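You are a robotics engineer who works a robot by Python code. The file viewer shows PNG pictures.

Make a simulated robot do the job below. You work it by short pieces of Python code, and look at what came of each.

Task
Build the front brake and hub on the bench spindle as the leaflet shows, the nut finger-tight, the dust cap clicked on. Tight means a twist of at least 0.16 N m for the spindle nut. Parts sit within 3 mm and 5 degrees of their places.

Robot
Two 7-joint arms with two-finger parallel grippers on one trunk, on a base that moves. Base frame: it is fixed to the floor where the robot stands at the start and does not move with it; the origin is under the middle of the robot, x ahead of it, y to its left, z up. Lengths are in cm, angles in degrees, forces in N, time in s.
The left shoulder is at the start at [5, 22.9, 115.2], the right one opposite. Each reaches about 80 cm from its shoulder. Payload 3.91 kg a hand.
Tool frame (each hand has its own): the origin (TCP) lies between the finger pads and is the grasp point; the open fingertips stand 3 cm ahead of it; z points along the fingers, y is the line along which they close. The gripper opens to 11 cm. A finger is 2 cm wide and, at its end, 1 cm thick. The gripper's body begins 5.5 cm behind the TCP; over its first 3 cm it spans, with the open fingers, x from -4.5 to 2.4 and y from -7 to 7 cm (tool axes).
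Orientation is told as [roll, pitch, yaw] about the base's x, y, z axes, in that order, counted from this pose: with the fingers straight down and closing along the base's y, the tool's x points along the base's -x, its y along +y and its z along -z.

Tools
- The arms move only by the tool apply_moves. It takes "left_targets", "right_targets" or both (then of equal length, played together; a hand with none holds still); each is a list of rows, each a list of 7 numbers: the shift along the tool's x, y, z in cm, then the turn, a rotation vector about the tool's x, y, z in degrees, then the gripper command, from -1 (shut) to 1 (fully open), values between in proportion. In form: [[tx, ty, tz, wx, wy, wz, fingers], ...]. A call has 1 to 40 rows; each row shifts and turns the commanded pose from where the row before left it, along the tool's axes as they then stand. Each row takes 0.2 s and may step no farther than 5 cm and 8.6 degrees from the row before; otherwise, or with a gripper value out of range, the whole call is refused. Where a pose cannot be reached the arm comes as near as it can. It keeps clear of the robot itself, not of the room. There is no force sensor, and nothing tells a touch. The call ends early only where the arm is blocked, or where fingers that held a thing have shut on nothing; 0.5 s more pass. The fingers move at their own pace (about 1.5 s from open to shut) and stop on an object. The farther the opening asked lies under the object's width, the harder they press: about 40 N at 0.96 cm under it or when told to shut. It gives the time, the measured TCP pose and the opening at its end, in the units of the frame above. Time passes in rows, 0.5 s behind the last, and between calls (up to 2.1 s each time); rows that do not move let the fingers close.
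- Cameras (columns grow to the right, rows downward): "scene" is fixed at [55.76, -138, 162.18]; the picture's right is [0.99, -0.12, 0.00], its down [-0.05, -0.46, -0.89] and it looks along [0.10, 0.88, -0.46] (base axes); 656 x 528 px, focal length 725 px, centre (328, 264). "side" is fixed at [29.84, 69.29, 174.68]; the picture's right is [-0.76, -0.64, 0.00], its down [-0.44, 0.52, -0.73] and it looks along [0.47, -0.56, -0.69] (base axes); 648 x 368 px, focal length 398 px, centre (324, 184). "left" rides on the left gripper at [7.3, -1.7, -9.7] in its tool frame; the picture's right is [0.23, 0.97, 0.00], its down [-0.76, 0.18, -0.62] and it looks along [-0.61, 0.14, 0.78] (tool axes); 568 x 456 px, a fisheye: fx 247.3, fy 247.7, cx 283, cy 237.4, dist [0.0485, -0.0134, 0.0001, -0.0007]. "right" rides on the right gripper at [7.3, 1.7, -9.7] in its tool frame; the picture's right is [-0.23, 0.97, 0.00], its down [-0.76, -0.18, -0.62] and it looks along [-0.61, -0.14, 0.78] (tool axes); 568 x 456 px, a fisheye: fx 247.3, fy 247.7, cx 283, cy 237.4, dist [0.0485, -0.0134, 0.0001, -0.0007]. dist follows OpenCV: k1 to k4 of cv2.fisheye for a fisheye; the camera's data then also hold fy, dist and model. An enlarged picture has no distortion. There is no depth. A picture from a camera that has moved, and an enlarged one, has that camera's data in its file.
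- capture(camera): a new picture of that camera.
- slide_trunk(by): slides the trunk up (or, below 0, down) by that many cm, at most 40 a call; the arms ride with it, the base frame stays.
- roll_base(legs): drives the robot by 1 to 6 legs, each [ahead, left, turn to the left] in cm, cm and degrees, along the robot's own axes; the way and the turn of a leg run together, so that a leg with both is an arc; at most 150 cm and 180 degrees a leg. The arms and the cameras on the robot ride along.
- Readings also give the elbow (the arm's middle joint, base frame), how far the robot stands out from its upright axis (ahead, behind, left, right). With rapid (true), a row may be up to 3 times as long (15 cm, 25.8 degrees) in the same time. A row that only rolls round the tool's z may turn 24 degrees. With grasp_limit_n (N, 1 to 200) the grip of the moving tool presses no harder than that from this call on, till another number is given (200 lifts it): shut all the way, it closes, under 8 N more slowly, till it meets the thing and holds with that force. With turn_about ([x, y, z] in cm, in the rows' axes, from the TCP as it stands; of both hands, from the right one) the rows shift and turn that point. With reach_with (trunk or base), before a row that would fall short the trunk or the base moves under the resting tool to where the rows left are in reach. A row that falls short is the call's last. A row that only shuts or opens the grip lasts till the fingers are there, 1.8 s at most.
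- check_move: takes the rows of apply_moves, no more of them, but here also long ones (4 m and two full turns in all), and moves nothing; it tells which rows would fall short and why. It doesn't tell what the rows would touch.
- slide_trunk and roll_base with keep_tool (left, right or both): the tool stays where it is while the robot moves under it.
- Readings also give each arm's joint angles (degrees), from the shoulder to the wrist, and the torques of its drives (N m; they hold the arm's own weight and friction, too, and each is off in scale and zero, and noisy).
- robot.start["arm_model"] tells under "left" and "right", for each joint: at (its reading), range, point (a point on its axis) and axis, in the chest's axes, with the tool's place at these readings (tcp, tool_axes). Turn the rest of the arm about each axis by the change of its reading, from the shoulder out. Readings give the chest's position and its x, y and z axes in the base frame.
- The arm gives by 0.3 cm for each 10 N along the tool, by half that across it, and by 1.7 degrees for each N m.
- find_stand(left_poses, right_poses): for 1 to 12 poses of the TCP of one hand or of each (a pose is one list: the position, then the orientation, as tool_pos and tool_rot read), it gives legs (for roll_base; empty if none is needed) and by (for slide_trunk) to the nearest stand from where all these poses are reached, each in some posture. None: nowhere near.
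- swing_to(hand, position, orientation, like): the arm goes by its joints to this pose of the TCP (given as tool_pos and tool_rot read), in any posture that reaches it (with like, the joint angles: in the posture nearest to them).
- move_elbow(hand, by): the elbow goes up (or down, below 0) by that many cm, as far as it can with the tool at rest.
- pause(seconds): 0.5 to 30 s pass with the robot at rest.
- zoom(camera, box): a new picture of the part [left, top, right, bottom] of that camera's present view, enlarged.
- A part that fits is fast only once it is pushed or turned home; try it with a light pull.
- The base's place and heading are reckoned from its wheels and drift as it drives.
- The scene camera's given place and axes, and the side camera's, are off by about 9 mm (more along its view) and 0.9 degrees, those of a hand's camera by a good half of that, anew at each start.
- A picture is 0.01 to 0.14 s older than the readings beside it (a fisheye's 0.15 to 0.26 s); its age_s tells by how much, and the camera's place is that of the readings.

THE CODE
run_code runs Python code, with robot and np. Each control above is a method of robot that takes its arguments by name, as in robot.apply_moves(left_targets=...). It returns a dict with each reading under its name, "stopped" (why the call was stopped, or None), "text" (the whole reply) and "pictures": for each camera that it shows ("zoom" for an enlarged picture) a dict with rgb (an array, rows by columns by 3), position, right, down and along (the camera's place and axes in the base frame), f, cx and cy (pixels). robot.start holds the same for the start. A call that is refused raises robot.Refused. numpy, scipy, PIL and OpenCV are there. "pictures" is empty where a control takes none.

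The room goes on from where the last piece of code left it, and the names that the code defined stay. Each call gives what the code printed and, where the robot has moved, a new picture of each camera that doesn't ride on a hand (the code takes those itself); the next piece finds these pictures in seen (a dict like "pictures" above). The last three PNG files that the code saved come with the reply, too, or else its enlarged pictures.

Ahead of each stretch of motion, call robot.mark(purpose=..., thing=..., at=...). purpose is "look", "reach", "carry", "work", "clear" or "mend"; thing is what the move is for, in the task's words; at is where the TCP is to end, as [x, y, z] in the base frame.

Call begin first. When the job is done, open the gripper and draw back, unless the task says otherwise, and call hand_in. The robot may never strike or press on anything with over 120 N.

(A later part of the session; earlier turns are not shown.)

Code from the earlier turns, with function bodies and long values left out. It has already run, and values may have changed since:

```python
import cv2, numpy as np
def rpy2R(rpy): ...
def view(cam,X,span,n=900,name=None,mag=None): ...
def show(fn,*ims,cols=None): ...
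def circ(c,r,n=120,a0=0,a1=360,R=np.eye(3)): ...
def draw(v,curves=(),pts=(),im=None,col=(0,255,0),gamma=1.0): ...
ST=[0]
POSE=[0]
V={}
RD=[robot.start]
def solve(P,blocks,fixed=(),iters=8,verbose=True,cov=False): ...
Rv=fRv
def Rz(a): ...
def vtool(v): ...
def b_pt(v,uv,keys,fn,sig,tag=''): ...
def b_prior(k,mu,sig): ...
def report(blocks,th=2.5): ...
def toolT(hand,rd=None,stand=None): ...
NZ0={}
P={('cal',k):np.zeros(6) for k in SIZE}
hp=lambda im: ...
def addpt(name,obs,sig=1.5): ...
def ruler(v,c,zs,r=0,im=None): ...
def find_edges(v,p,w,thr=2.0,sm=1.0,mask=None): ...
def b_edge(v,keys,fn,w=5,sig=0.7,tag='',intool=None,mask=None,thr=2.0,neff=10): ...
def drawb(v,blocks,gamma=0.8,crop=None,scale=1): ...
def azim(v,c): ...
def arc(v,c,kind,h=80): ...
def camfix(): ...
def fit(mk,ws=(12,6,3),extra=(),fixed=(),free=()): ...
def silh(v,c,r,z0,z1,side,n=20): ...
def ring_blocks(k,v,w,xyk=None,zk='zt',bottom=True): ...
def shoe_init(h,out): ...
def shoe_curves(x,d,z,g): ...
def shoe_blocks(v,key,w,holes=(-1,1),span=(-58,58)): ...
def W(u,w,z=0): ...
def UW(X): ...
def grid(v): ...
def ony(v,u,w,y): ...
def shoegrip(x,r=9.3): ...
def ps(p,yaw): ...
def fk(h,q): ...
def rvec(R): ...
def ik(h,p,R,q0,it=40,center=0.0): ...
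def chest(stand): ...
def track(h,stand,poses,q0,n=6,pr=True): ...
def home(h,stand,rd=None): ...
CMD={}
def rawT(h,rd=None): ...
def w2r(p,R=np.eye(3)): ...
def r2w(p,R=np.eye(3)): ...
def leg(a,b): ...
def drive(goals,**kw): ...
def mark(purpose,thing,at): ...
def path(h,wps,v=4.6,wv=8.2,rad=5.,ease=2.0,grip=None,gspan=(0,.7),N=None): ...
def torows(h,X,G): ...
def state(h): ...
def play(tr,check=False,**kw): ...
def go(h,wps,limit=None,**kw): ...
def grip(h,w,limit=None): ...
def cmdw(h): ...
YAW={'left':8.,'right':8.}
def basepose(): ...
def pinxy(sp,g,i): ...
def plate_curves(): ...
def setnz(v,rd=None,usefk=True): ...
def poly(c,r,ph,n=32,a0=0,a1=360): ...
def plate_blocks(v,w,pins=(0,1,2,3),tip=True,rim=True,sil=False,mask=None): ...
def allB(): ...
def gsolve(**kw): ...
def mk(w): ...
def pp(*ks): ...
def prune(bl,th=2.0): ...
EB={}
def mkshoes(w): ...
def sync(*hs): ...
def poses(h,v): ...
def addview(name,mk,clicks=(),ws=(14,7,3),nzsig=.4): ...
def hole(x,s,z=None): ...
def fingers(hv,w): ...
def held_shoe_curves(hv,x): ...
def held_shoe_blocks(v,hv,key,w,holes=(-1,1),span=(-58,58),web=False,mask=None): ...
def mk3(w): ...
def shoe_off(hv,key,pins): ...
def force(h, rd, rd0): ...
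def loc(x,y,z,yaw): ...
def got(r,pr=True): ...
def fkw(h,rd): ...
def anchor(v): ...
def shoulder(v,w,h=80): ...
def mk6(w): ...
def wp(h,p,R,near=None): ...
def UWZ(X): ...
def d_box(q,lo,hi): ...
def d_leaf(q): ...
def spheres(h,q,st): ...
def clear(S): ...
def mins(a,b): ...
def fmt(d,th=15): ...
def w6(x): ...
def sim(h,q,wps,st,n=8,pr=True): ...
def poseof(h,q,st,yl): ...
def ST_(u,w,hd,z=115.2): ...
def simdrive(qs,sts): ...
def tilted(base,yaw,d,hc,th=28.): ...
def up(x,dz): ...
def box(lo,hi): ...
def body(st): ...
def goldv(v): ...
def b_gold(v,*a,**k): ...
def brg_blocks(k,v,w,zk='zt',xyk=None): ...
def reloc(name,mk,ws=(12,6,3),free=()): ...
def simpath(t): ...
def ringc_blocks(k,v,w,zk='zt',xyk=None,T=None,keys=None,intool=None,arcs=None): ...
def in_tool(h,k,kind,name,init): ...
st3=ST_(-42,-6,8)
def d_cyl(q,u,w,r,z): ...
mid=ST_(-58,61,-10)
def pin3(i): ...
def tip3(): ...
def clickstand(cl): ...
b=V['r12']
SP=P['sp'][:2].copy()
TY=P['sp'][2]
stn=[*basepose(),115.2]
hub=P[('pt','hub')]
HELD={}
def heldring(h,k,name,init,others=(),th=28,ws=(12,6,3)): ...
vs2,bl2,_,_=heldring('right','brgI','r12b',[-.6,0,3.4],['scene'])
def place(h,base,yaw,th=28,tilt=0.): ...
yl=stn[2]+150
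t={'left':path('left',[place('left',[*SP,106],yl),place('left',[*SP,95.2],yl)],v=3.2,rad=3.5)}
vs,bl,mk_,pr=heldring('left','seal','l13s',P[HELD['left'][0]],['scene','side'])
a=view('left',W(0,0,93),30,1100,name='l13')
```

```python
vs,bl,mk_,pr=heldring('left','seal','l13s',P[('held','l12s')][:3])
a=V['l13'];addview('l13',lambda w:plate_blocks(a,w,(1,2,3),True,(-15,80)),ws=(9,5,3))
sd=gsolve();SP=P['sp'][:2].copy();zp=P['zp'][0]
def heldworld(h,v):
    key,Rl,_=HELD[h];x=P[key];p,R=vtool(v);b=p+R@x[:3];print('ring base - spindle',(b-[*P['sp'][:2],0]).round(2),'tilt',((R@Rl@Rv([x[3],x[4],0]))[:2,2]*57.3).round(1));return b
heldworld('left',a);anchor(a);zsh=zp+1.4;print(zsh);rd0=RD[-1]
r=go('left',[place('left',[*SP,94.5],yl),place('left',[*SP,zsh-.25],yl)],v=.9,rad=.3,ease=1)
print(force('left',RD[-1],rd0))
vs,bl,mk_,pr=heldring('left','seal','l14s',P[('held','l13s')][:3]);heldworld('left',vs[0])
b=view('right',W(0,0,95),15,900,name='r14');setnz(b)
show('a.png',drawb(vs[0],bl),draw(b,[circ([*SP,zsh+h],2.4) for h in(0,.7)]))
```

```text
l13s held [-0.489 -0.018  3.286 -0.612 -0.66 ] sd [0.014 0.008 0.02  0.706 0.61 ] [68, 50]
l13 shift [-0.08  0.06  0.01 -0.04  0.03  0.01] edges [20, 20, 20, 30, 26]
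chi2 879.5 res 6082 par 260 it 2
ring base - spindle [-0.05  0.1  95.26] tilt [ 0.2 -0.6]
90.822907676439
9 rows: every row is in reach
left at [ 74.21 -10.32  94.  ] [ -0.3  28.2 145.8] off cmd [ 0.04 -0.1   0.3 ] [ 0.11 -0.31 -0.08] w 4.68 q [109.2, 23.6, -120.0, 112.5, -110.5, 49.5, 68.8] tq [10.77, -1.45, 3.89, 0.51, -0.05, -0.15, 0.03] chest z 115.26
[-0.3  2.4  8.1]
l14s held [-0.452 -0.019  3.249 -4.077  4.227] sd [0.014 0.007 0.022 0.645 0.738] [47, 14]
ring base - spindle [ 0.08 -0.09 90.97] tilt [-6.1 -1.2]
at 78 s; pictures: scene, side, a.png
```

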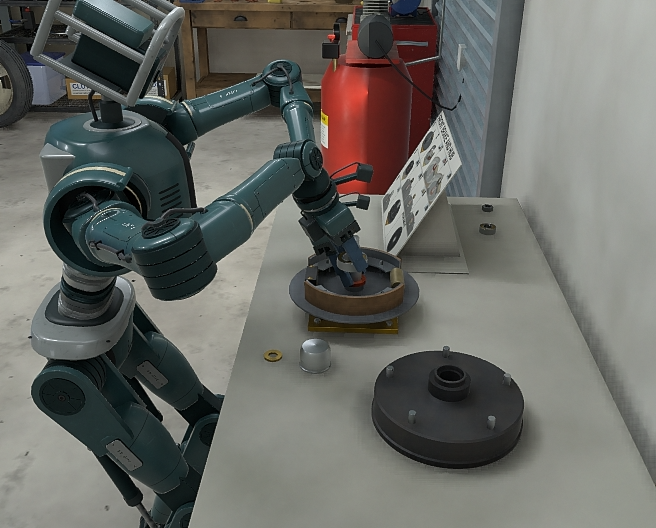

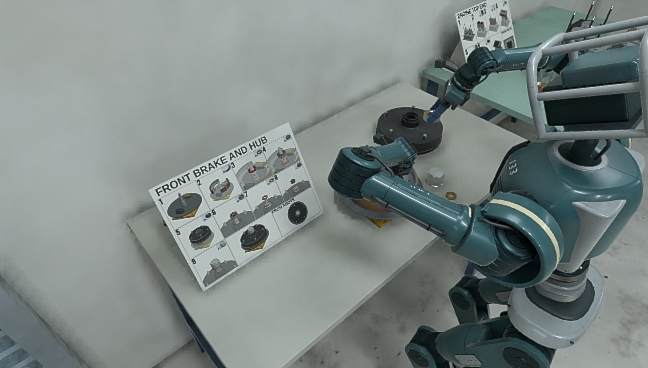

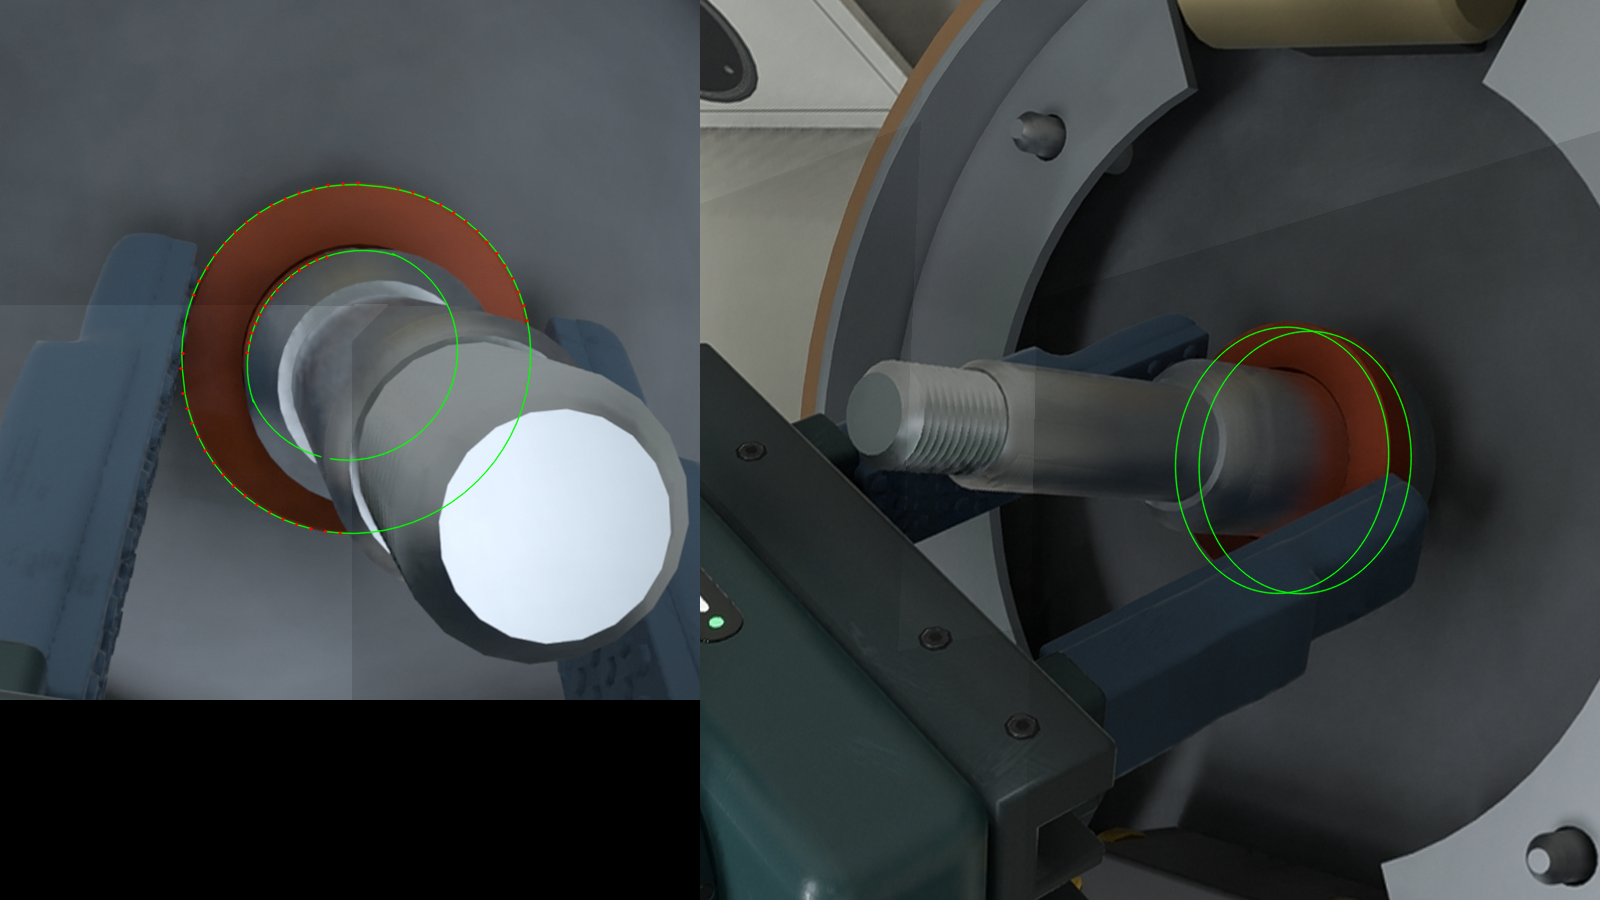

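```python
rl=[*loc(44,17,118,150),0,15]
mark('clear','seal',rl)
r=grip('left',6.6)
c=cmdw('left');bk=c+[*(Rz(c[3])@[4,0,12]),0,0,0]
t={'left':path('left',[bk,rl],tail=False)};simpath(t)
if play(t,check=True): play(t)
b=view('right',W(0,0,92),10,700,name='r15');setnz(b)
P['zseal']=np.array([zsh]);P[('xy','seal2')]=SP.copy()
bl0,sd_=fit(lambda w:ringc_blocks('seal',b,w,zk='zseal',xyk=('xy','seal2'))[:1],fixed=[('dim','seal')],extra=[b_prior(('xy','seal2'),SP,.03)],ws=(10,5));print('seal',P['zseal'],P[('xy','seal2')]-SP)
vs,bl,_,_=heldring('right','brgI','r15b',[-.56,0,3.44])
anchor(b);yr=stn[2]-150
mark('carry','inner bearing',place('right',[*SP,zsh+.7],yr))
t={'right':path('right',[place('right',[*SP,106],yr),place('right',[*SP,95.2],yr)],v=3.4,rad=3.5)};simpath(t)
if play(t,check=True): play(t)
vs,bl,mk_,pr=heldring('right','brgI','r16b',P[HELD['right'][0]][:3])
a=view('right',W(0,0,93),30,1100,name='r16');poses('right',a)
addview('r16',lambda w:plate_blocks(a,w,(0,1,3),True,(-80,15)),ws=(9,5,3));sd=gsolve();heldworld('right',a)
show('a.png',drawb(b,bl0),drawb(a,EB['r16'],scale=.7))
```

```text
left at [ 74.27 -10.22  93.76] [ -0.3  28.3 146. ] off cmd [ 0.09 -0.    0.06] [ 0.05 -0.4   0.12] w 6.55 q [108.8, 23.6, -120.2, 112.6, -111.1, 49.3, 69.2] tq [13.91, -1.26, 5.57, -0.25, -0.38, 0.0, 0.04] chest z 115.22
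left 9 rows q [ 135.   44. -107.  104.  -63.   84.   27.] err 0.00 marg 24 {'table': 8.5, 'spindle': 1.6, 'plate': -1.5}
arms apart 12.1
9 rows: every row is in reach
left at [ 72.58   3.67 117.97] [ -0.2  14.9 146.1] off cmd [-0.25 -0.33 -0.03] [ 0.22 -0.02  0.13] w 6.55 q [134.1, 44.4, -105.8, 104.2, -63.5, 85.0, 27.8] tq [11.22, -3.84, 5.0, -2.36, -0.16, -0.05, 0.02] chest z 115.07
seal [90.845] [ 0.036 -0.034]
r15b held [-0.594 -0.009  3.401 -0.439  0.383] sd [0.025 0.024 0.017 1.056 1.05 ] [48, 48]
right 14 rows q [ 103.   20. -104.  108. -106.   63.   64.] err 0.00 marg 22 {'table': 12.1, 'spindle': 1.5, 'plate': 0.8}
arms apart 4.9
14 rows: every row is in reach
right at [ 74.05 -11.29  98.55] [   0.2   28.  -153.8] off cmd [-0.1   0.02  0.07] [-0.16 -0.08  0.08] w 5.15 q [102.8, 20.0, -103.4, 108.1, -106.9, 63.9, 64.3] tq [12.62, 0.06, 6.59, -1.0, -0.58, -0.25, -0.06] chest z 115.06
r16b held [-0.608 -0.008  3.383 -0.385 -0.492] sd [0.024 0.025 0.019 1.069 1.07 ] [48, 48]
read [-0.1   0.02  0.07] [-0.16 -0.07  0.08] | cam [-0.14  0.11 -0.02] [-0.27 -0.07  0.04] | fk [-0.18  0.09  0.09] [-0.24 -0.1   0.01] | 
r16 shift [-0.04 -0.   -0.08  0.05 -0.09 -0.07] edges [20, 20, 20, 30, 14]
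chi2 889.1 res 6192 par 266 it 2
ring base - spindle [-0.19  0.05 95.21] tilt [0.5 0.1]
at 84 s; pictures: scene, side, a.png
```

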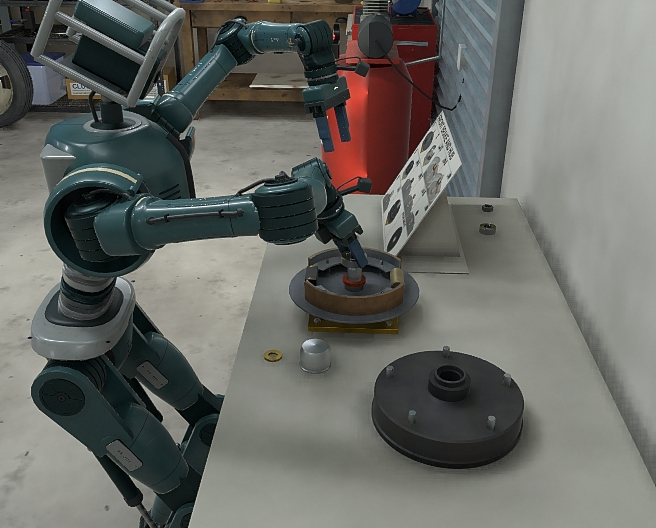

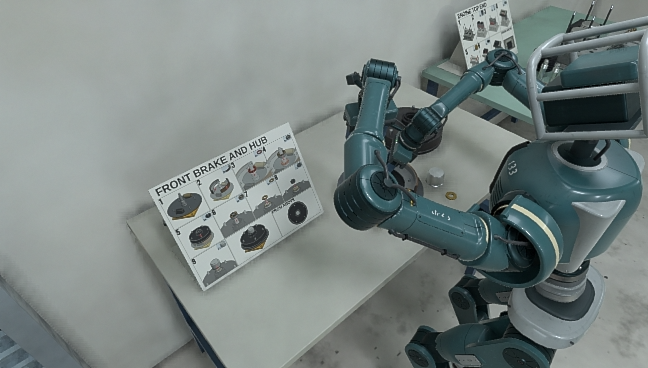

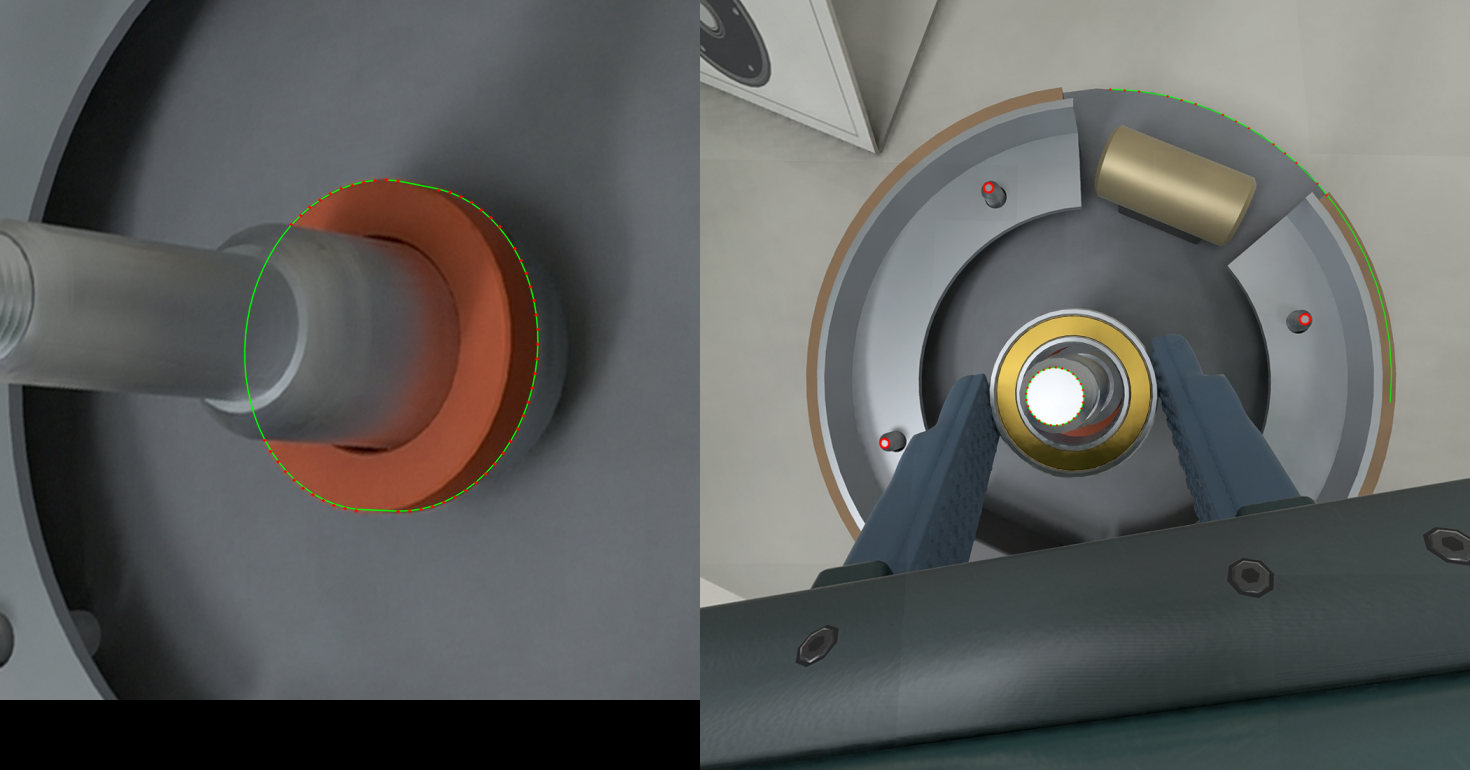

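```python
anchor(a);SP=P['sp'][:2].copy();rd0=RD[-1]
r=go('right',[place('right',[*SP,94.5],yr),place('right',[*SP,zsh+.72-.3],yr)],v=.9,rad=.3,ease=1)
print(force('right',RD[-1],rd0))
s=view('scene',[*SP,93],12,800,name='sc17',mag=10);l=view('left',[*SP,93],12,800,name='l17');setnz(l)
cv_=[circ([*SP,zsh+h],2.4) for h in(0,)]+[circ([*SP,zsh+h],2.6) for h in(.72,2.27)]
show('a.png',draw(s,cv_),draw(l,cv_))
```

```text
8 rows: every row is in reach
right at [ 74.29 -11.27  94.92] [  -0.2   28.5 -154. ] off cmd [0.13 0.02 0.41] [ 0.38 -0.37  0.05] w 5.15 q [99.3, 19.6, -106.7, 107.4, -112.5, 60.5, 66.6] tq [9.08, -0.27, 2.73, -0.38, -0.12, 0.0, 0.02] chest z 115.1
[-1.  -0.4  9.6]
at 85 s; pictures: scene, side, a.png
```

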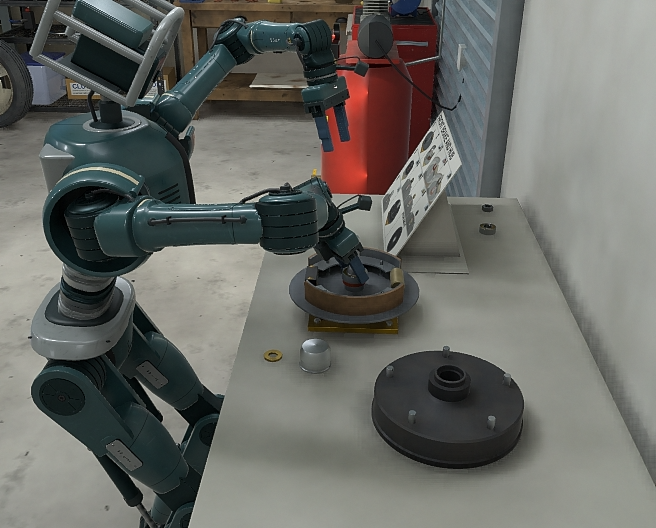

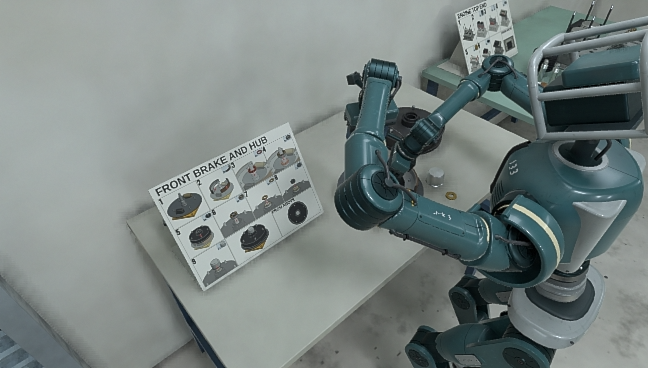

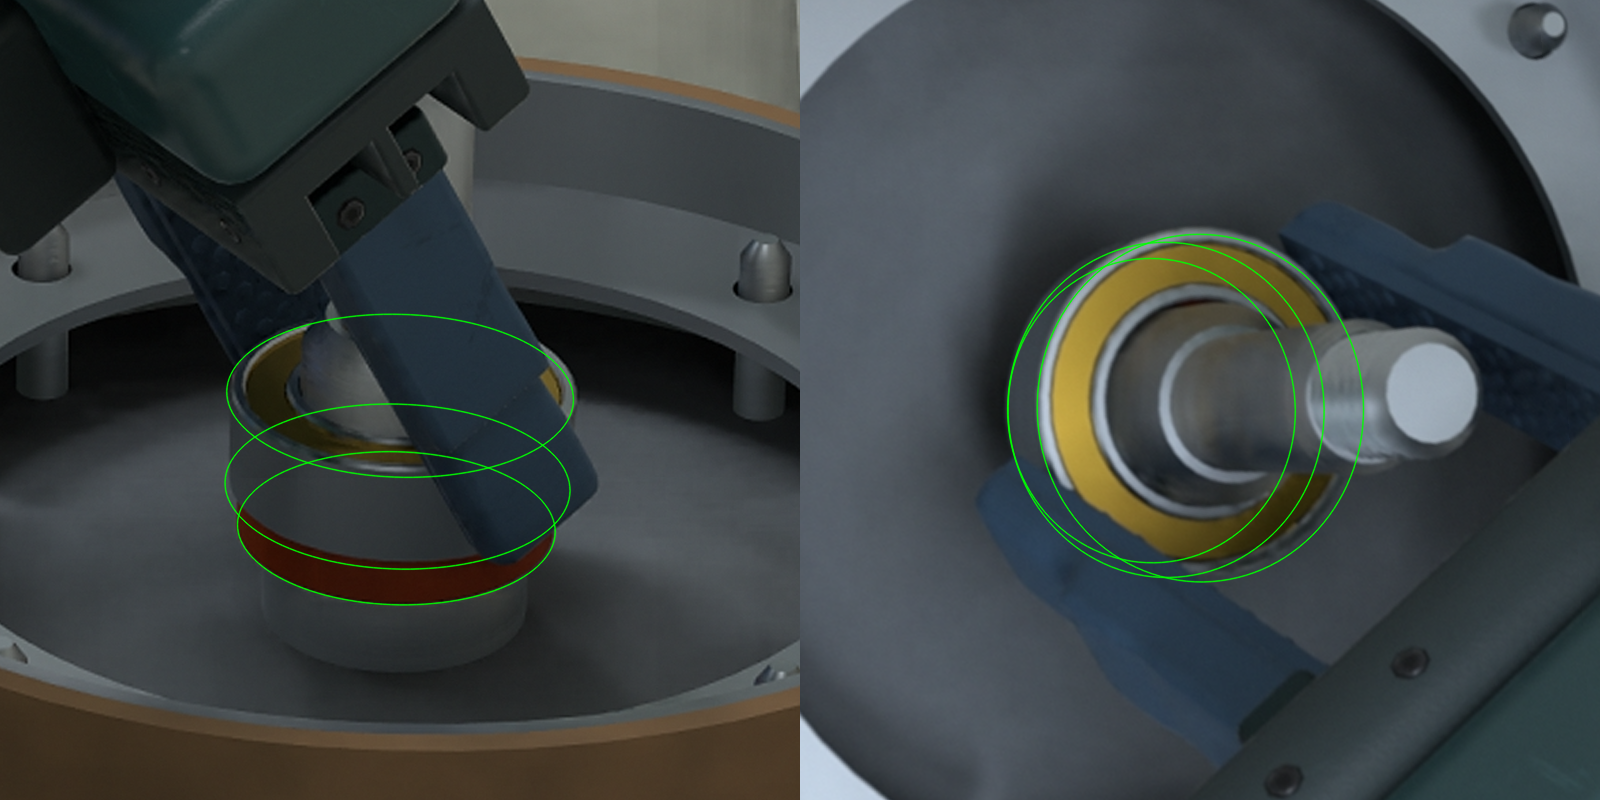

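```python
studs=np.array([P[('pt','s%d'%i)] for i in range(1,6)]);dc=studs.mean(0)[:2];print(dc,P[('pt','hub')],np.linalg.norm(studs[:,:2]-dc,axis=1),np.degrees(np.arctan2(*(studs[:,:2]-dc).T[::-1])),studs[:,2])
zt=P['zt'][0]
prof=[(12.0,5.8),(12.2,5.6),(12.55,0),(12.55,.9),(3.4,5.8),(3.4,7.9),(2.6,8.95),(2.2,8.95)]
show('a.png',draw(V['S2'],[circ([*dc,zt+h],r) for r,h in prof],gamma=.6))
stn=[*basepose(),115.15]
for y1 in(-150,-180,-205):
    c=cmdw('right');bk=c+[*(Rz(c[3])@[3,0,12]),0,0,0]
    t={'right':path('right',[bk,[*dc,104,TY-150],[*dc,93,TY-150],[*dc,112.5,TY-150],[*SP,112.5,TY+y1],[*SP,98.5,TY+y1]])};simpath(t)
```

```text
[ 85.799 -46.756] [ 85.794 -46.797  92.88 ] [10.265 10.26  10.242 10.248 10.262] [  78.308  150.365 -137.713  -65.729    6.198] [91.049 91.049 91.05  91.049 91.048]
right 30 rows q [ 104.    7. -104.   80.  -74.   81.   45.] err 0.00 marg 14 {'table': 9.4, 'spindle': 1.5, 'plate': -1.5}
arms apart 2.4
right 30 rows q [ 105.    6. -106.   80.  -72.   79.   74.] err 0.00 marg 14 {'table': 9.4, 'spindle': 1.5, 'plate': -1.5}
arms apart 3.6
right 30 rows q [ 107.    6. -108.   80.  -70.   78.   99.] err 0.00 marg 14 {'table': 9.4, 'spindle': 1.5, 'plate': -1.5}
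arms apart 5.2
at 85 s; pictures: a.png
```

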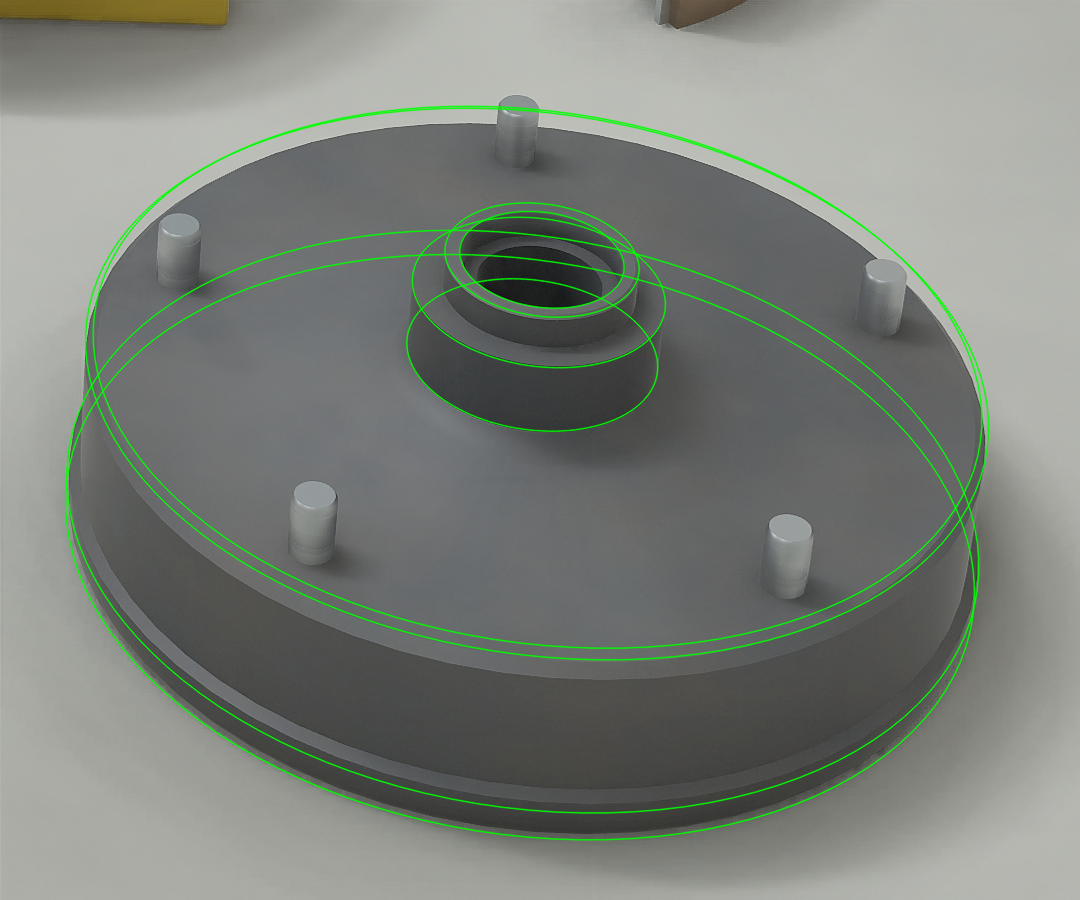

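```python
yD=TY-185;gD=[*dc,zt+5.8+.2+3,yD]
c=cmdw('right');bk=c+[*(Rz(c[3])@[3,0,12]),0,0,0]
mark('clear','inner bearing',bk)
r=grip('right',7.0)
mark('reach','brake drum with hub',gD)
t={'right':path('right',[bk,up(gD,12),up(gD,3.7)],grip=9.2,gspan=(.3,.8))};simpath(t)
if play(t,check=True): play(t)
a=view('right',[*dc,zt+7],34,1100,name='r18');setnz(a);poses('right',a);b=view('right',[*dc,zt+8.5],10,700,name='r18b')
prof=[(11.9,5.3),(12.2,5.0),(12.5,.9),(3.4,5.8),(3.4,7.9),(2.5,8.95),(2.2,8.95),(1.7,8.15)]
cv_=[circ([*dc,zt+h],r) for r,h in prof]+[circ(s,.5) for s in studs]
show('a.png',draw(a,cv_,gamma=.6),draw(b,cv_,gamma=.6))
s=view('scene',[*SP,93],10,700,name='sc18',mag=10)
P['zb']=np.array([zsh+.8]);P[('xy','b2')]=SP.copy()
bl,_=fit(lambda w:brg_blocks('brgI',s,w,'zb',('xy','b2')),fixed=[('top','brgI'),('gold','brgI')],extra=[b_prior(('xy','b2'),SP,.01)]);print(P['zb'],P[('xy','b2')]-SP)
show('b.png',drawb(s,bl))
```

```text
right at [ 74.41 -11.34  94.32] [  -0.2   28.3 -154.2] off cmd [ 0.25 -0.05 -0.19] [ 0.29 -0.19 -0.15] w 6.96 q [98.7, 19.5, -107.0, 107.0, -112.6, 60.1, 66.4] tq [12.62, 0.31, 6.37, 0.16, -0.4, -0.15, -0.02] chest z 115.19
right 16 rows q [  98.   36. -106.   54.  -78.   84.   26.] err 0.00 marg 24 {'table': 9.4, 'spindle': 1.6, 'plate': -1.5}
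arms apart 7.9
16 rows: every row is in reach
right at [ 85.7  -46.95  96.57] [ -0.1  -0.5 166.5] off cmd [-0.1  -0.19 -0.18] [0.22 0.46 0.32] w 9.22 q [97.0, 35.5, -104.9, 53.1, -78.7, 85.2, 25.9] tq [15.32, -0.82, 4.68, -0.47, -0.1, -0.02, 0.0] chest z 115.16
read [-0.1  -0.19 -0.18] [0.22 0.46 0.32] | cam [-0.12 -0.04 -0.25] [0.16 0.44 0.2 ] | fk [-0.03 -0.03 -0.18] [0.14 0.38 0.28] | 
[91.643] [ 0.002 -0.   ]
at 89 s; pictures: scene, side, a.png, b.png
```

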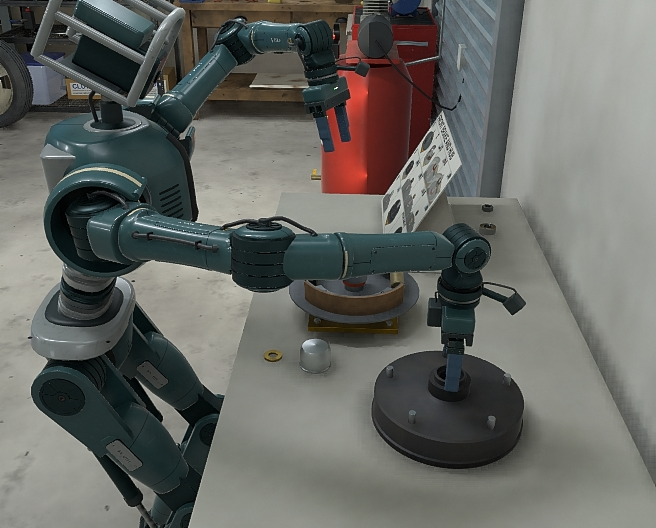

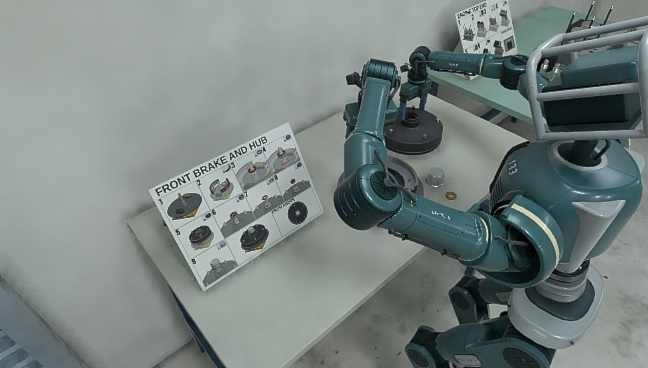

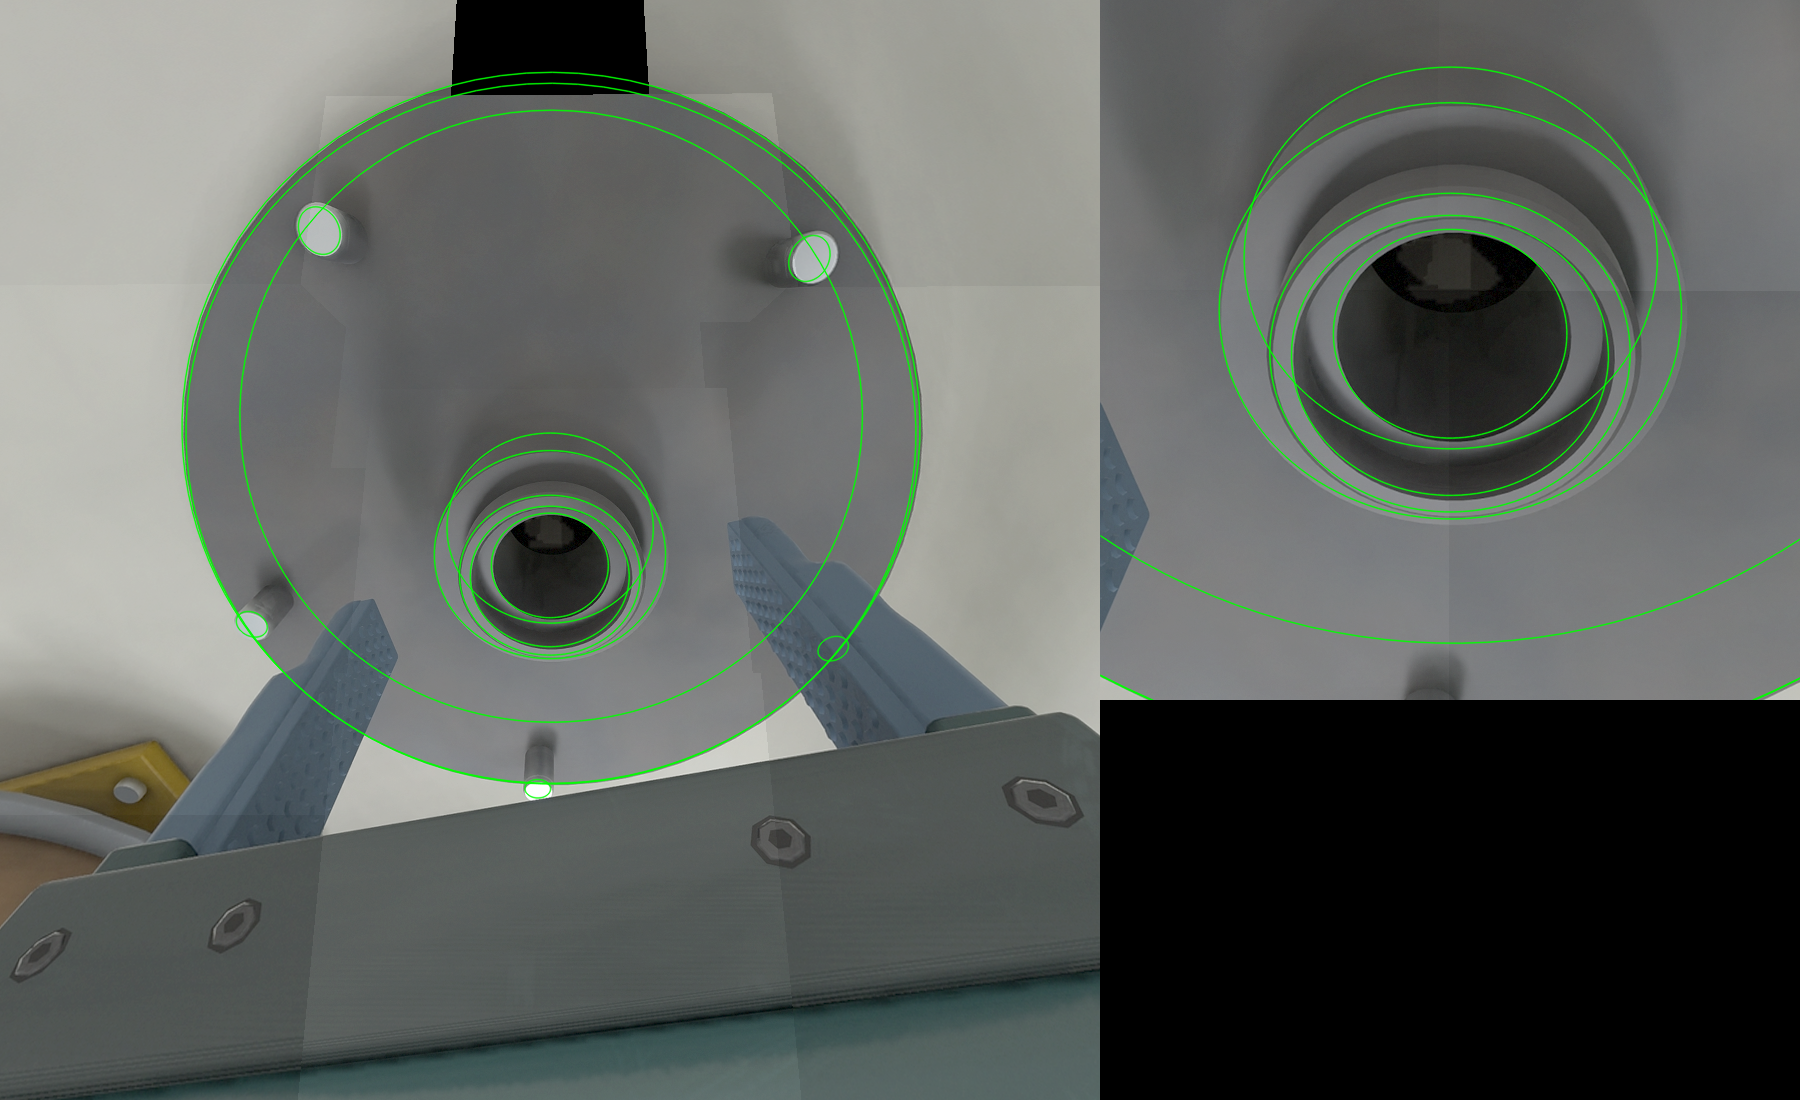

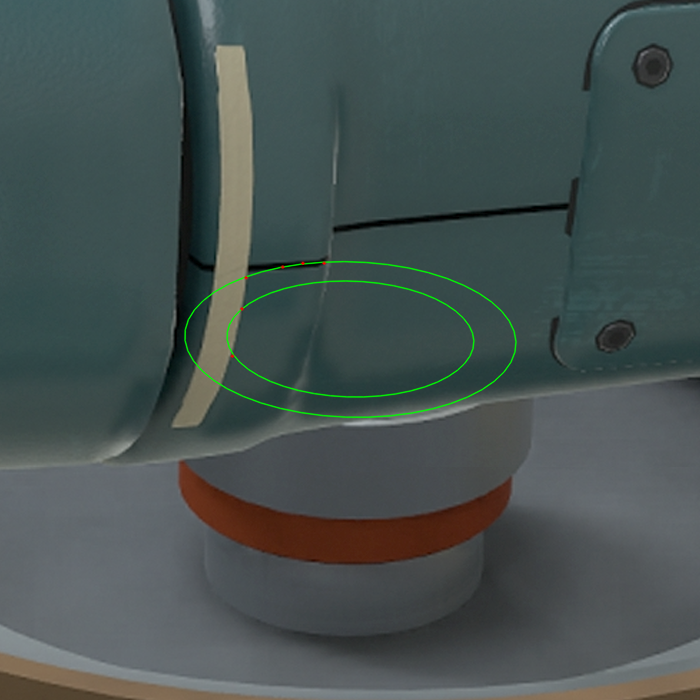

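```python
l=view('left',W(0,0,93),26,1000,name='l18');setnz(l)
addview('l18',lambda w:plate_blocks(l,w,(1,2,3),True,(-20,110)),ws=(8,4,3))
bl,_=fit(lambda w:brg_blocks('brgI',l,w,'zb',('xy','b2')),fixed=[('top','brgI'),('gold','brgI')],extra=[b_prior(('xy','b2'),SP,.03)],ws=(6,3));print('bearing',P['zb'],P[('xy','b2')]-SP)
P['drum']=np.array([*dc,6.27]);P['dstud']=np.array([10.25,7.0,.5]);P['dbore']=np.array([1.7,8.15]);P['dlip']=np.array([2.22,8.95]);P['dtop']=np.array([11.9,5.3]);P['dfl']=np.array([12.45,0.05])
def drum_blocks(v,w,keys,T,parts,intool=None):
    out=[];vals=[P[k] for k in keys];tw=(lambda X:X) if intool is None else(lambda X:vtool(intool)[0]+X@vtool(intool)[1].T)
    o=tw(T(*vals,np.array([[0,0,0],[1,0,0.]])));yaw=np.degrees(np.arctan2(o[1,1]-o[0,1],o[1,0]-o[0,0]))
    ar=lambda kind,h:tuple(x-yaw for x in arc(v,o[0],kind,h))
    for p in parts:
        if isinstance(p,int): out.append(b_edge(v,keys+['dstud'],lambda *a,p=p:T(*a[:-1],circ(Rz(72*p)@[a[-1][0],0,a[-1][1]],a[-1][2],24)),w,tag='stud',intool=intool))
        else:
            k,kind,h=p;an=ar(kind,h);out.append(b_edge(v,keys+[k],lambda *a,an=an:T(*a[:-1],circ([0,0,a[-1][1]],a[-1][0],60,*an)),w,tag=k,intool=intool))
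    return out
Tt=lambda x,z,c:c@Rz(x[2]).T+[x[0],x[1],z[0]]
a=V['r18'];b=V['r18b']
def mkd(w):
    k=['drum','zt'];o=[('dtop','far',70),('dfl','near',75),('dbore','far',60),('dlip','near',35)]
    return drum_blocks(a,w,k,Tt,[0,1,4,('dtop','far',25)])+drum_blocks(b,w,k,Tt,[('dbore','far',110),('dlip','far',70)])+drum_blocks(V['S2'],w,k,Tt,o+[0,1,2,3,4])+drum_blocks(V['D1'],w,k,Tt,o)
for it in range(2):
    EB['drum'],_=fit(mkd,ws=(6,4,3),fixed=['zt']);sd=gsolve()
pp('drum','dstud','dbore','dlip','dtop','dfl','zt','sp');k=('nz','right',POSE[0]);print(P[k]-NZ0[k])
anchor(a);dc=P['drum'][:2];zt=P['zt'][0];gD=[*dc,zt+9.0,yD]
r=go('right',[gD],v=2,grip=8.2,tail=False)
r=grip('right',0,limit=200);rd0=RD[-1]
show('a.png',view('right',[*dc,zt+8],14,800))
```

```text
l18 shift [-0.05  0.02 -0.1  -0.05  0.1   0.07] edges [20, 20, 20, 30, 17]
bearing [91.671] [0.057 0.007]
chi2 1000.6 res 7136 par 292 it 2
chi2 1000.3 res 7142 par 292 it 1
drum [ 85.783 -46.801   6.189] [0.044 0.05  0.049]
dstud [10.253  7.072  0.543] [0.006 0.008 0.002]
dbore [1.694 8.188] [0.006 0.011]
dlip [2.21  8.991] [0.005 0.008]
dtop [12.023  5.191] [0.035 0.031]
dfl [12.408  0.125] [0.021 0.025]
zt [84.048] [0.044]
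sp [ 75.112 -10.829  -8.837] [0.039 0.045 0.044]
[ 0.01   0.001 -0.064  0.012  0.026 -0.005]
4 rows: every row is in reach
right at [ 86.07 -46.67  92.88] [ -0.1   0.1 165.9] off cmd [ 0.29  0.13 -0.17] [ 0.07 -0.12 -0.26] w 8.16 q [93.4, 35.0, -105.2, 52.4, -79.6, 81.1, 26.3] tq [15.62, -0.94, 4.5, -0.42, -0.1, 0.01, -0.02] chest z 115.16
right at [ 86.05 -46.79  93.03] [ -0.1   0.1 165.9] off cmd [ 0.27  0.01 -0.02] [ 0.07 -0.12 -0.26] w 6.54 q [93.4, 35.1, -105.2, 52.4, -79.6, 81.2, 26.2] tq [15.1, -2.24, 5.12, 0.18, 0.4, -0.06, -0.03] chest z 115.16
at 92 s; pictures: scene, side, a.png
```

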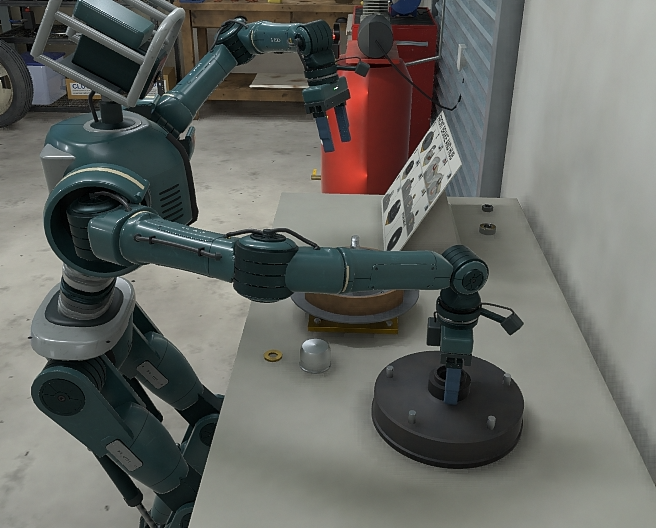

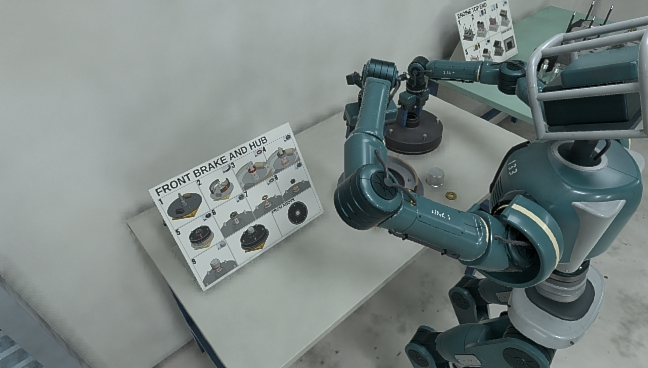

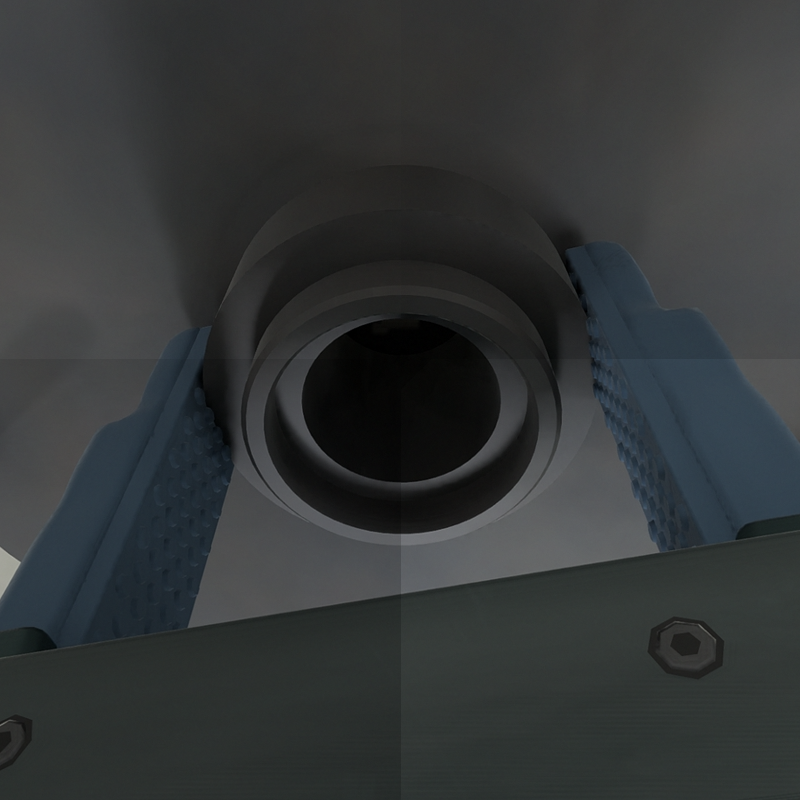

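```python
def helddrum(name,others=(),init=None):
    p,R=toolT('right');a=view('right',p+R@[2,0,2],34,1100,name=name);setnz(a);b=view('right',p+R@[0,0,.5],9,700,name=name+'b')
    key=('held',name);P[key]=np.array(init,float);Rl=rpy2R([0,0,yD]).T@Rz(P['drum'][2]);T=lambda x,c:x[:3]+c@(Rl@Rv(x[3:])).T
    vs=[a,b]+[view(c,p-[0,0,5],32,1000,name=name+c) for c in others]
    def mk(w):
        o=drum_blocks(a,w,[key],T,[0,1,4],a)+drum_blocks(b,w,[key],T,[('dbore','far',110),('dlip','far',70)],a)
        for u in vs[2:]: o+=drum_blocks(u,w,[key],T,[('dtop','far',70),('dfl','near',75)],a)
        return o
    k=('nz','right',POSE[0]);pr=[b_prior(key,init,[.5,.5,.5,2,2,2]),b_prior(k,NZ0[k],[.07]*3+[.05]*3)]
    bl,sd_=fit(mk,ws=(20,12,6,3),fixed=[q for q in P if q not in(key,k)],free=[k],extra=pr)
    p,R=vtool(a);x=P[key];Rw=R@Rl@Rv(x[3:])
    print(name,'held',x,[int(q[3]['ok'].sum()) for q in bl],'nz',(P[k]-NZ0[k]).round(2));print('  base',(p+R@x[:3]-[*P['sp'][:2],0]).round(2),'tilt',(Rw[:2,2]*57.3).round(2),'stud yaw',np.degrees(np.arctan2(Rw[1,0],Rw[0,0])).round(1))
    HELD['right']=(key,Rl,a);return vs,bl
vs,bl=helddrum('r19',init=[-.2,0,9,0,0,0])
sync('right');c=cmdw('right')
mark('carry','brake drum with hub',[*SP,98.6])
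r=go('right',[up(c,3)],v=1.2)
print(force('right',RD[-1],rd0))
vs,bl=helddrum('r20',['scene'],P[('held','r19')])
show('a.png',drawb(vs[0],bl,scale=.7),drawb(vs[2],bl,scale=.77))
```

```text
r19 held [-0.199  0.006  8.862  0.012  0.036  0.195] [23, 24, 24, 60, 60] nz [0. 0. 0. 0. 0. 0.]
  base [ 10.72 -35.94  84.16] tilt [-0.06 -0.06] stud yaw 6.1
7 rows: every row is in reach
STOPPED stopped in row 7 (right hand): the held thing left the tool; the commanded pose is now the measured one
time: 93.8
left_tool_pos: [72.27, 2.86, 118.0]
left_tool_rot: [-0.3, 14.9, 144.9]
left_grip_width: 6.55
left_joint angles: [134.0, 44.3, -105.9, 104.4, -63.6, 84.9, 28.0]
left_joint torques: [12.22, -3.9, 5.33, -2.53, -0.08, -0.05, -0.01]
left_elbow: [53.68, 31.46, 130.88]
right_tool_pos: [84.75, -47.76, 96.16]
right_tool_rot: [-0.2, 0.5, 164.6]
right_grip_width: 1.6
right_joint angles: [96.4, 35.6, -104.4, 53.2, -79.4, 84.1, 26.6]
right_joint torques: [14.87, -0.83, 4.77, -0.87, 0.05, 0.15, -0.08]
right_elbow: [54.75, -51.91, 117.56]
right joints allow a turn about the tool's z of: [140.0, -200.0]
trunk travel left (down, up): [-37.1, 13.2]
robot x, y, heading: [27.3, -9.82, -5.2]
stands out: [70.2, 29.5, 50.0, 45.8]
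chest position: [27.31, -9.63, 115.17]
chest axes: [[0.9959, -0.0902, 0.0002], [0.0902, 0.9959, -0.0002], [-0.0002, 0.0003, 1.0]]
stopped in row 7 (right hand): the held thing left the tool; the commanded pose is now the measured one
right at [ 86.06 -46.77  96.16] [ -0.2   0.5 165.8] off cmd [-0.01  0.   -0.03] [-0.03  0.01 -0.05] w 1.6 q [96.4, 35.6, -104.4, 53.2, -79.4, 84.1, 26.6] tq [14.87, -0.83, 4.77, -0.87, 0.05, 0.15, -0.08] chest z 115.17
Traceback (most recent call last):
  File "code58", line 18, in <module>
    r=go('right',[up(c,3)],v=1.2)
RuntimeError: stopped
at 94 s; pictures: scene, side, 794_zoom.png, 795_zoom.png, 796_zoom.png
```

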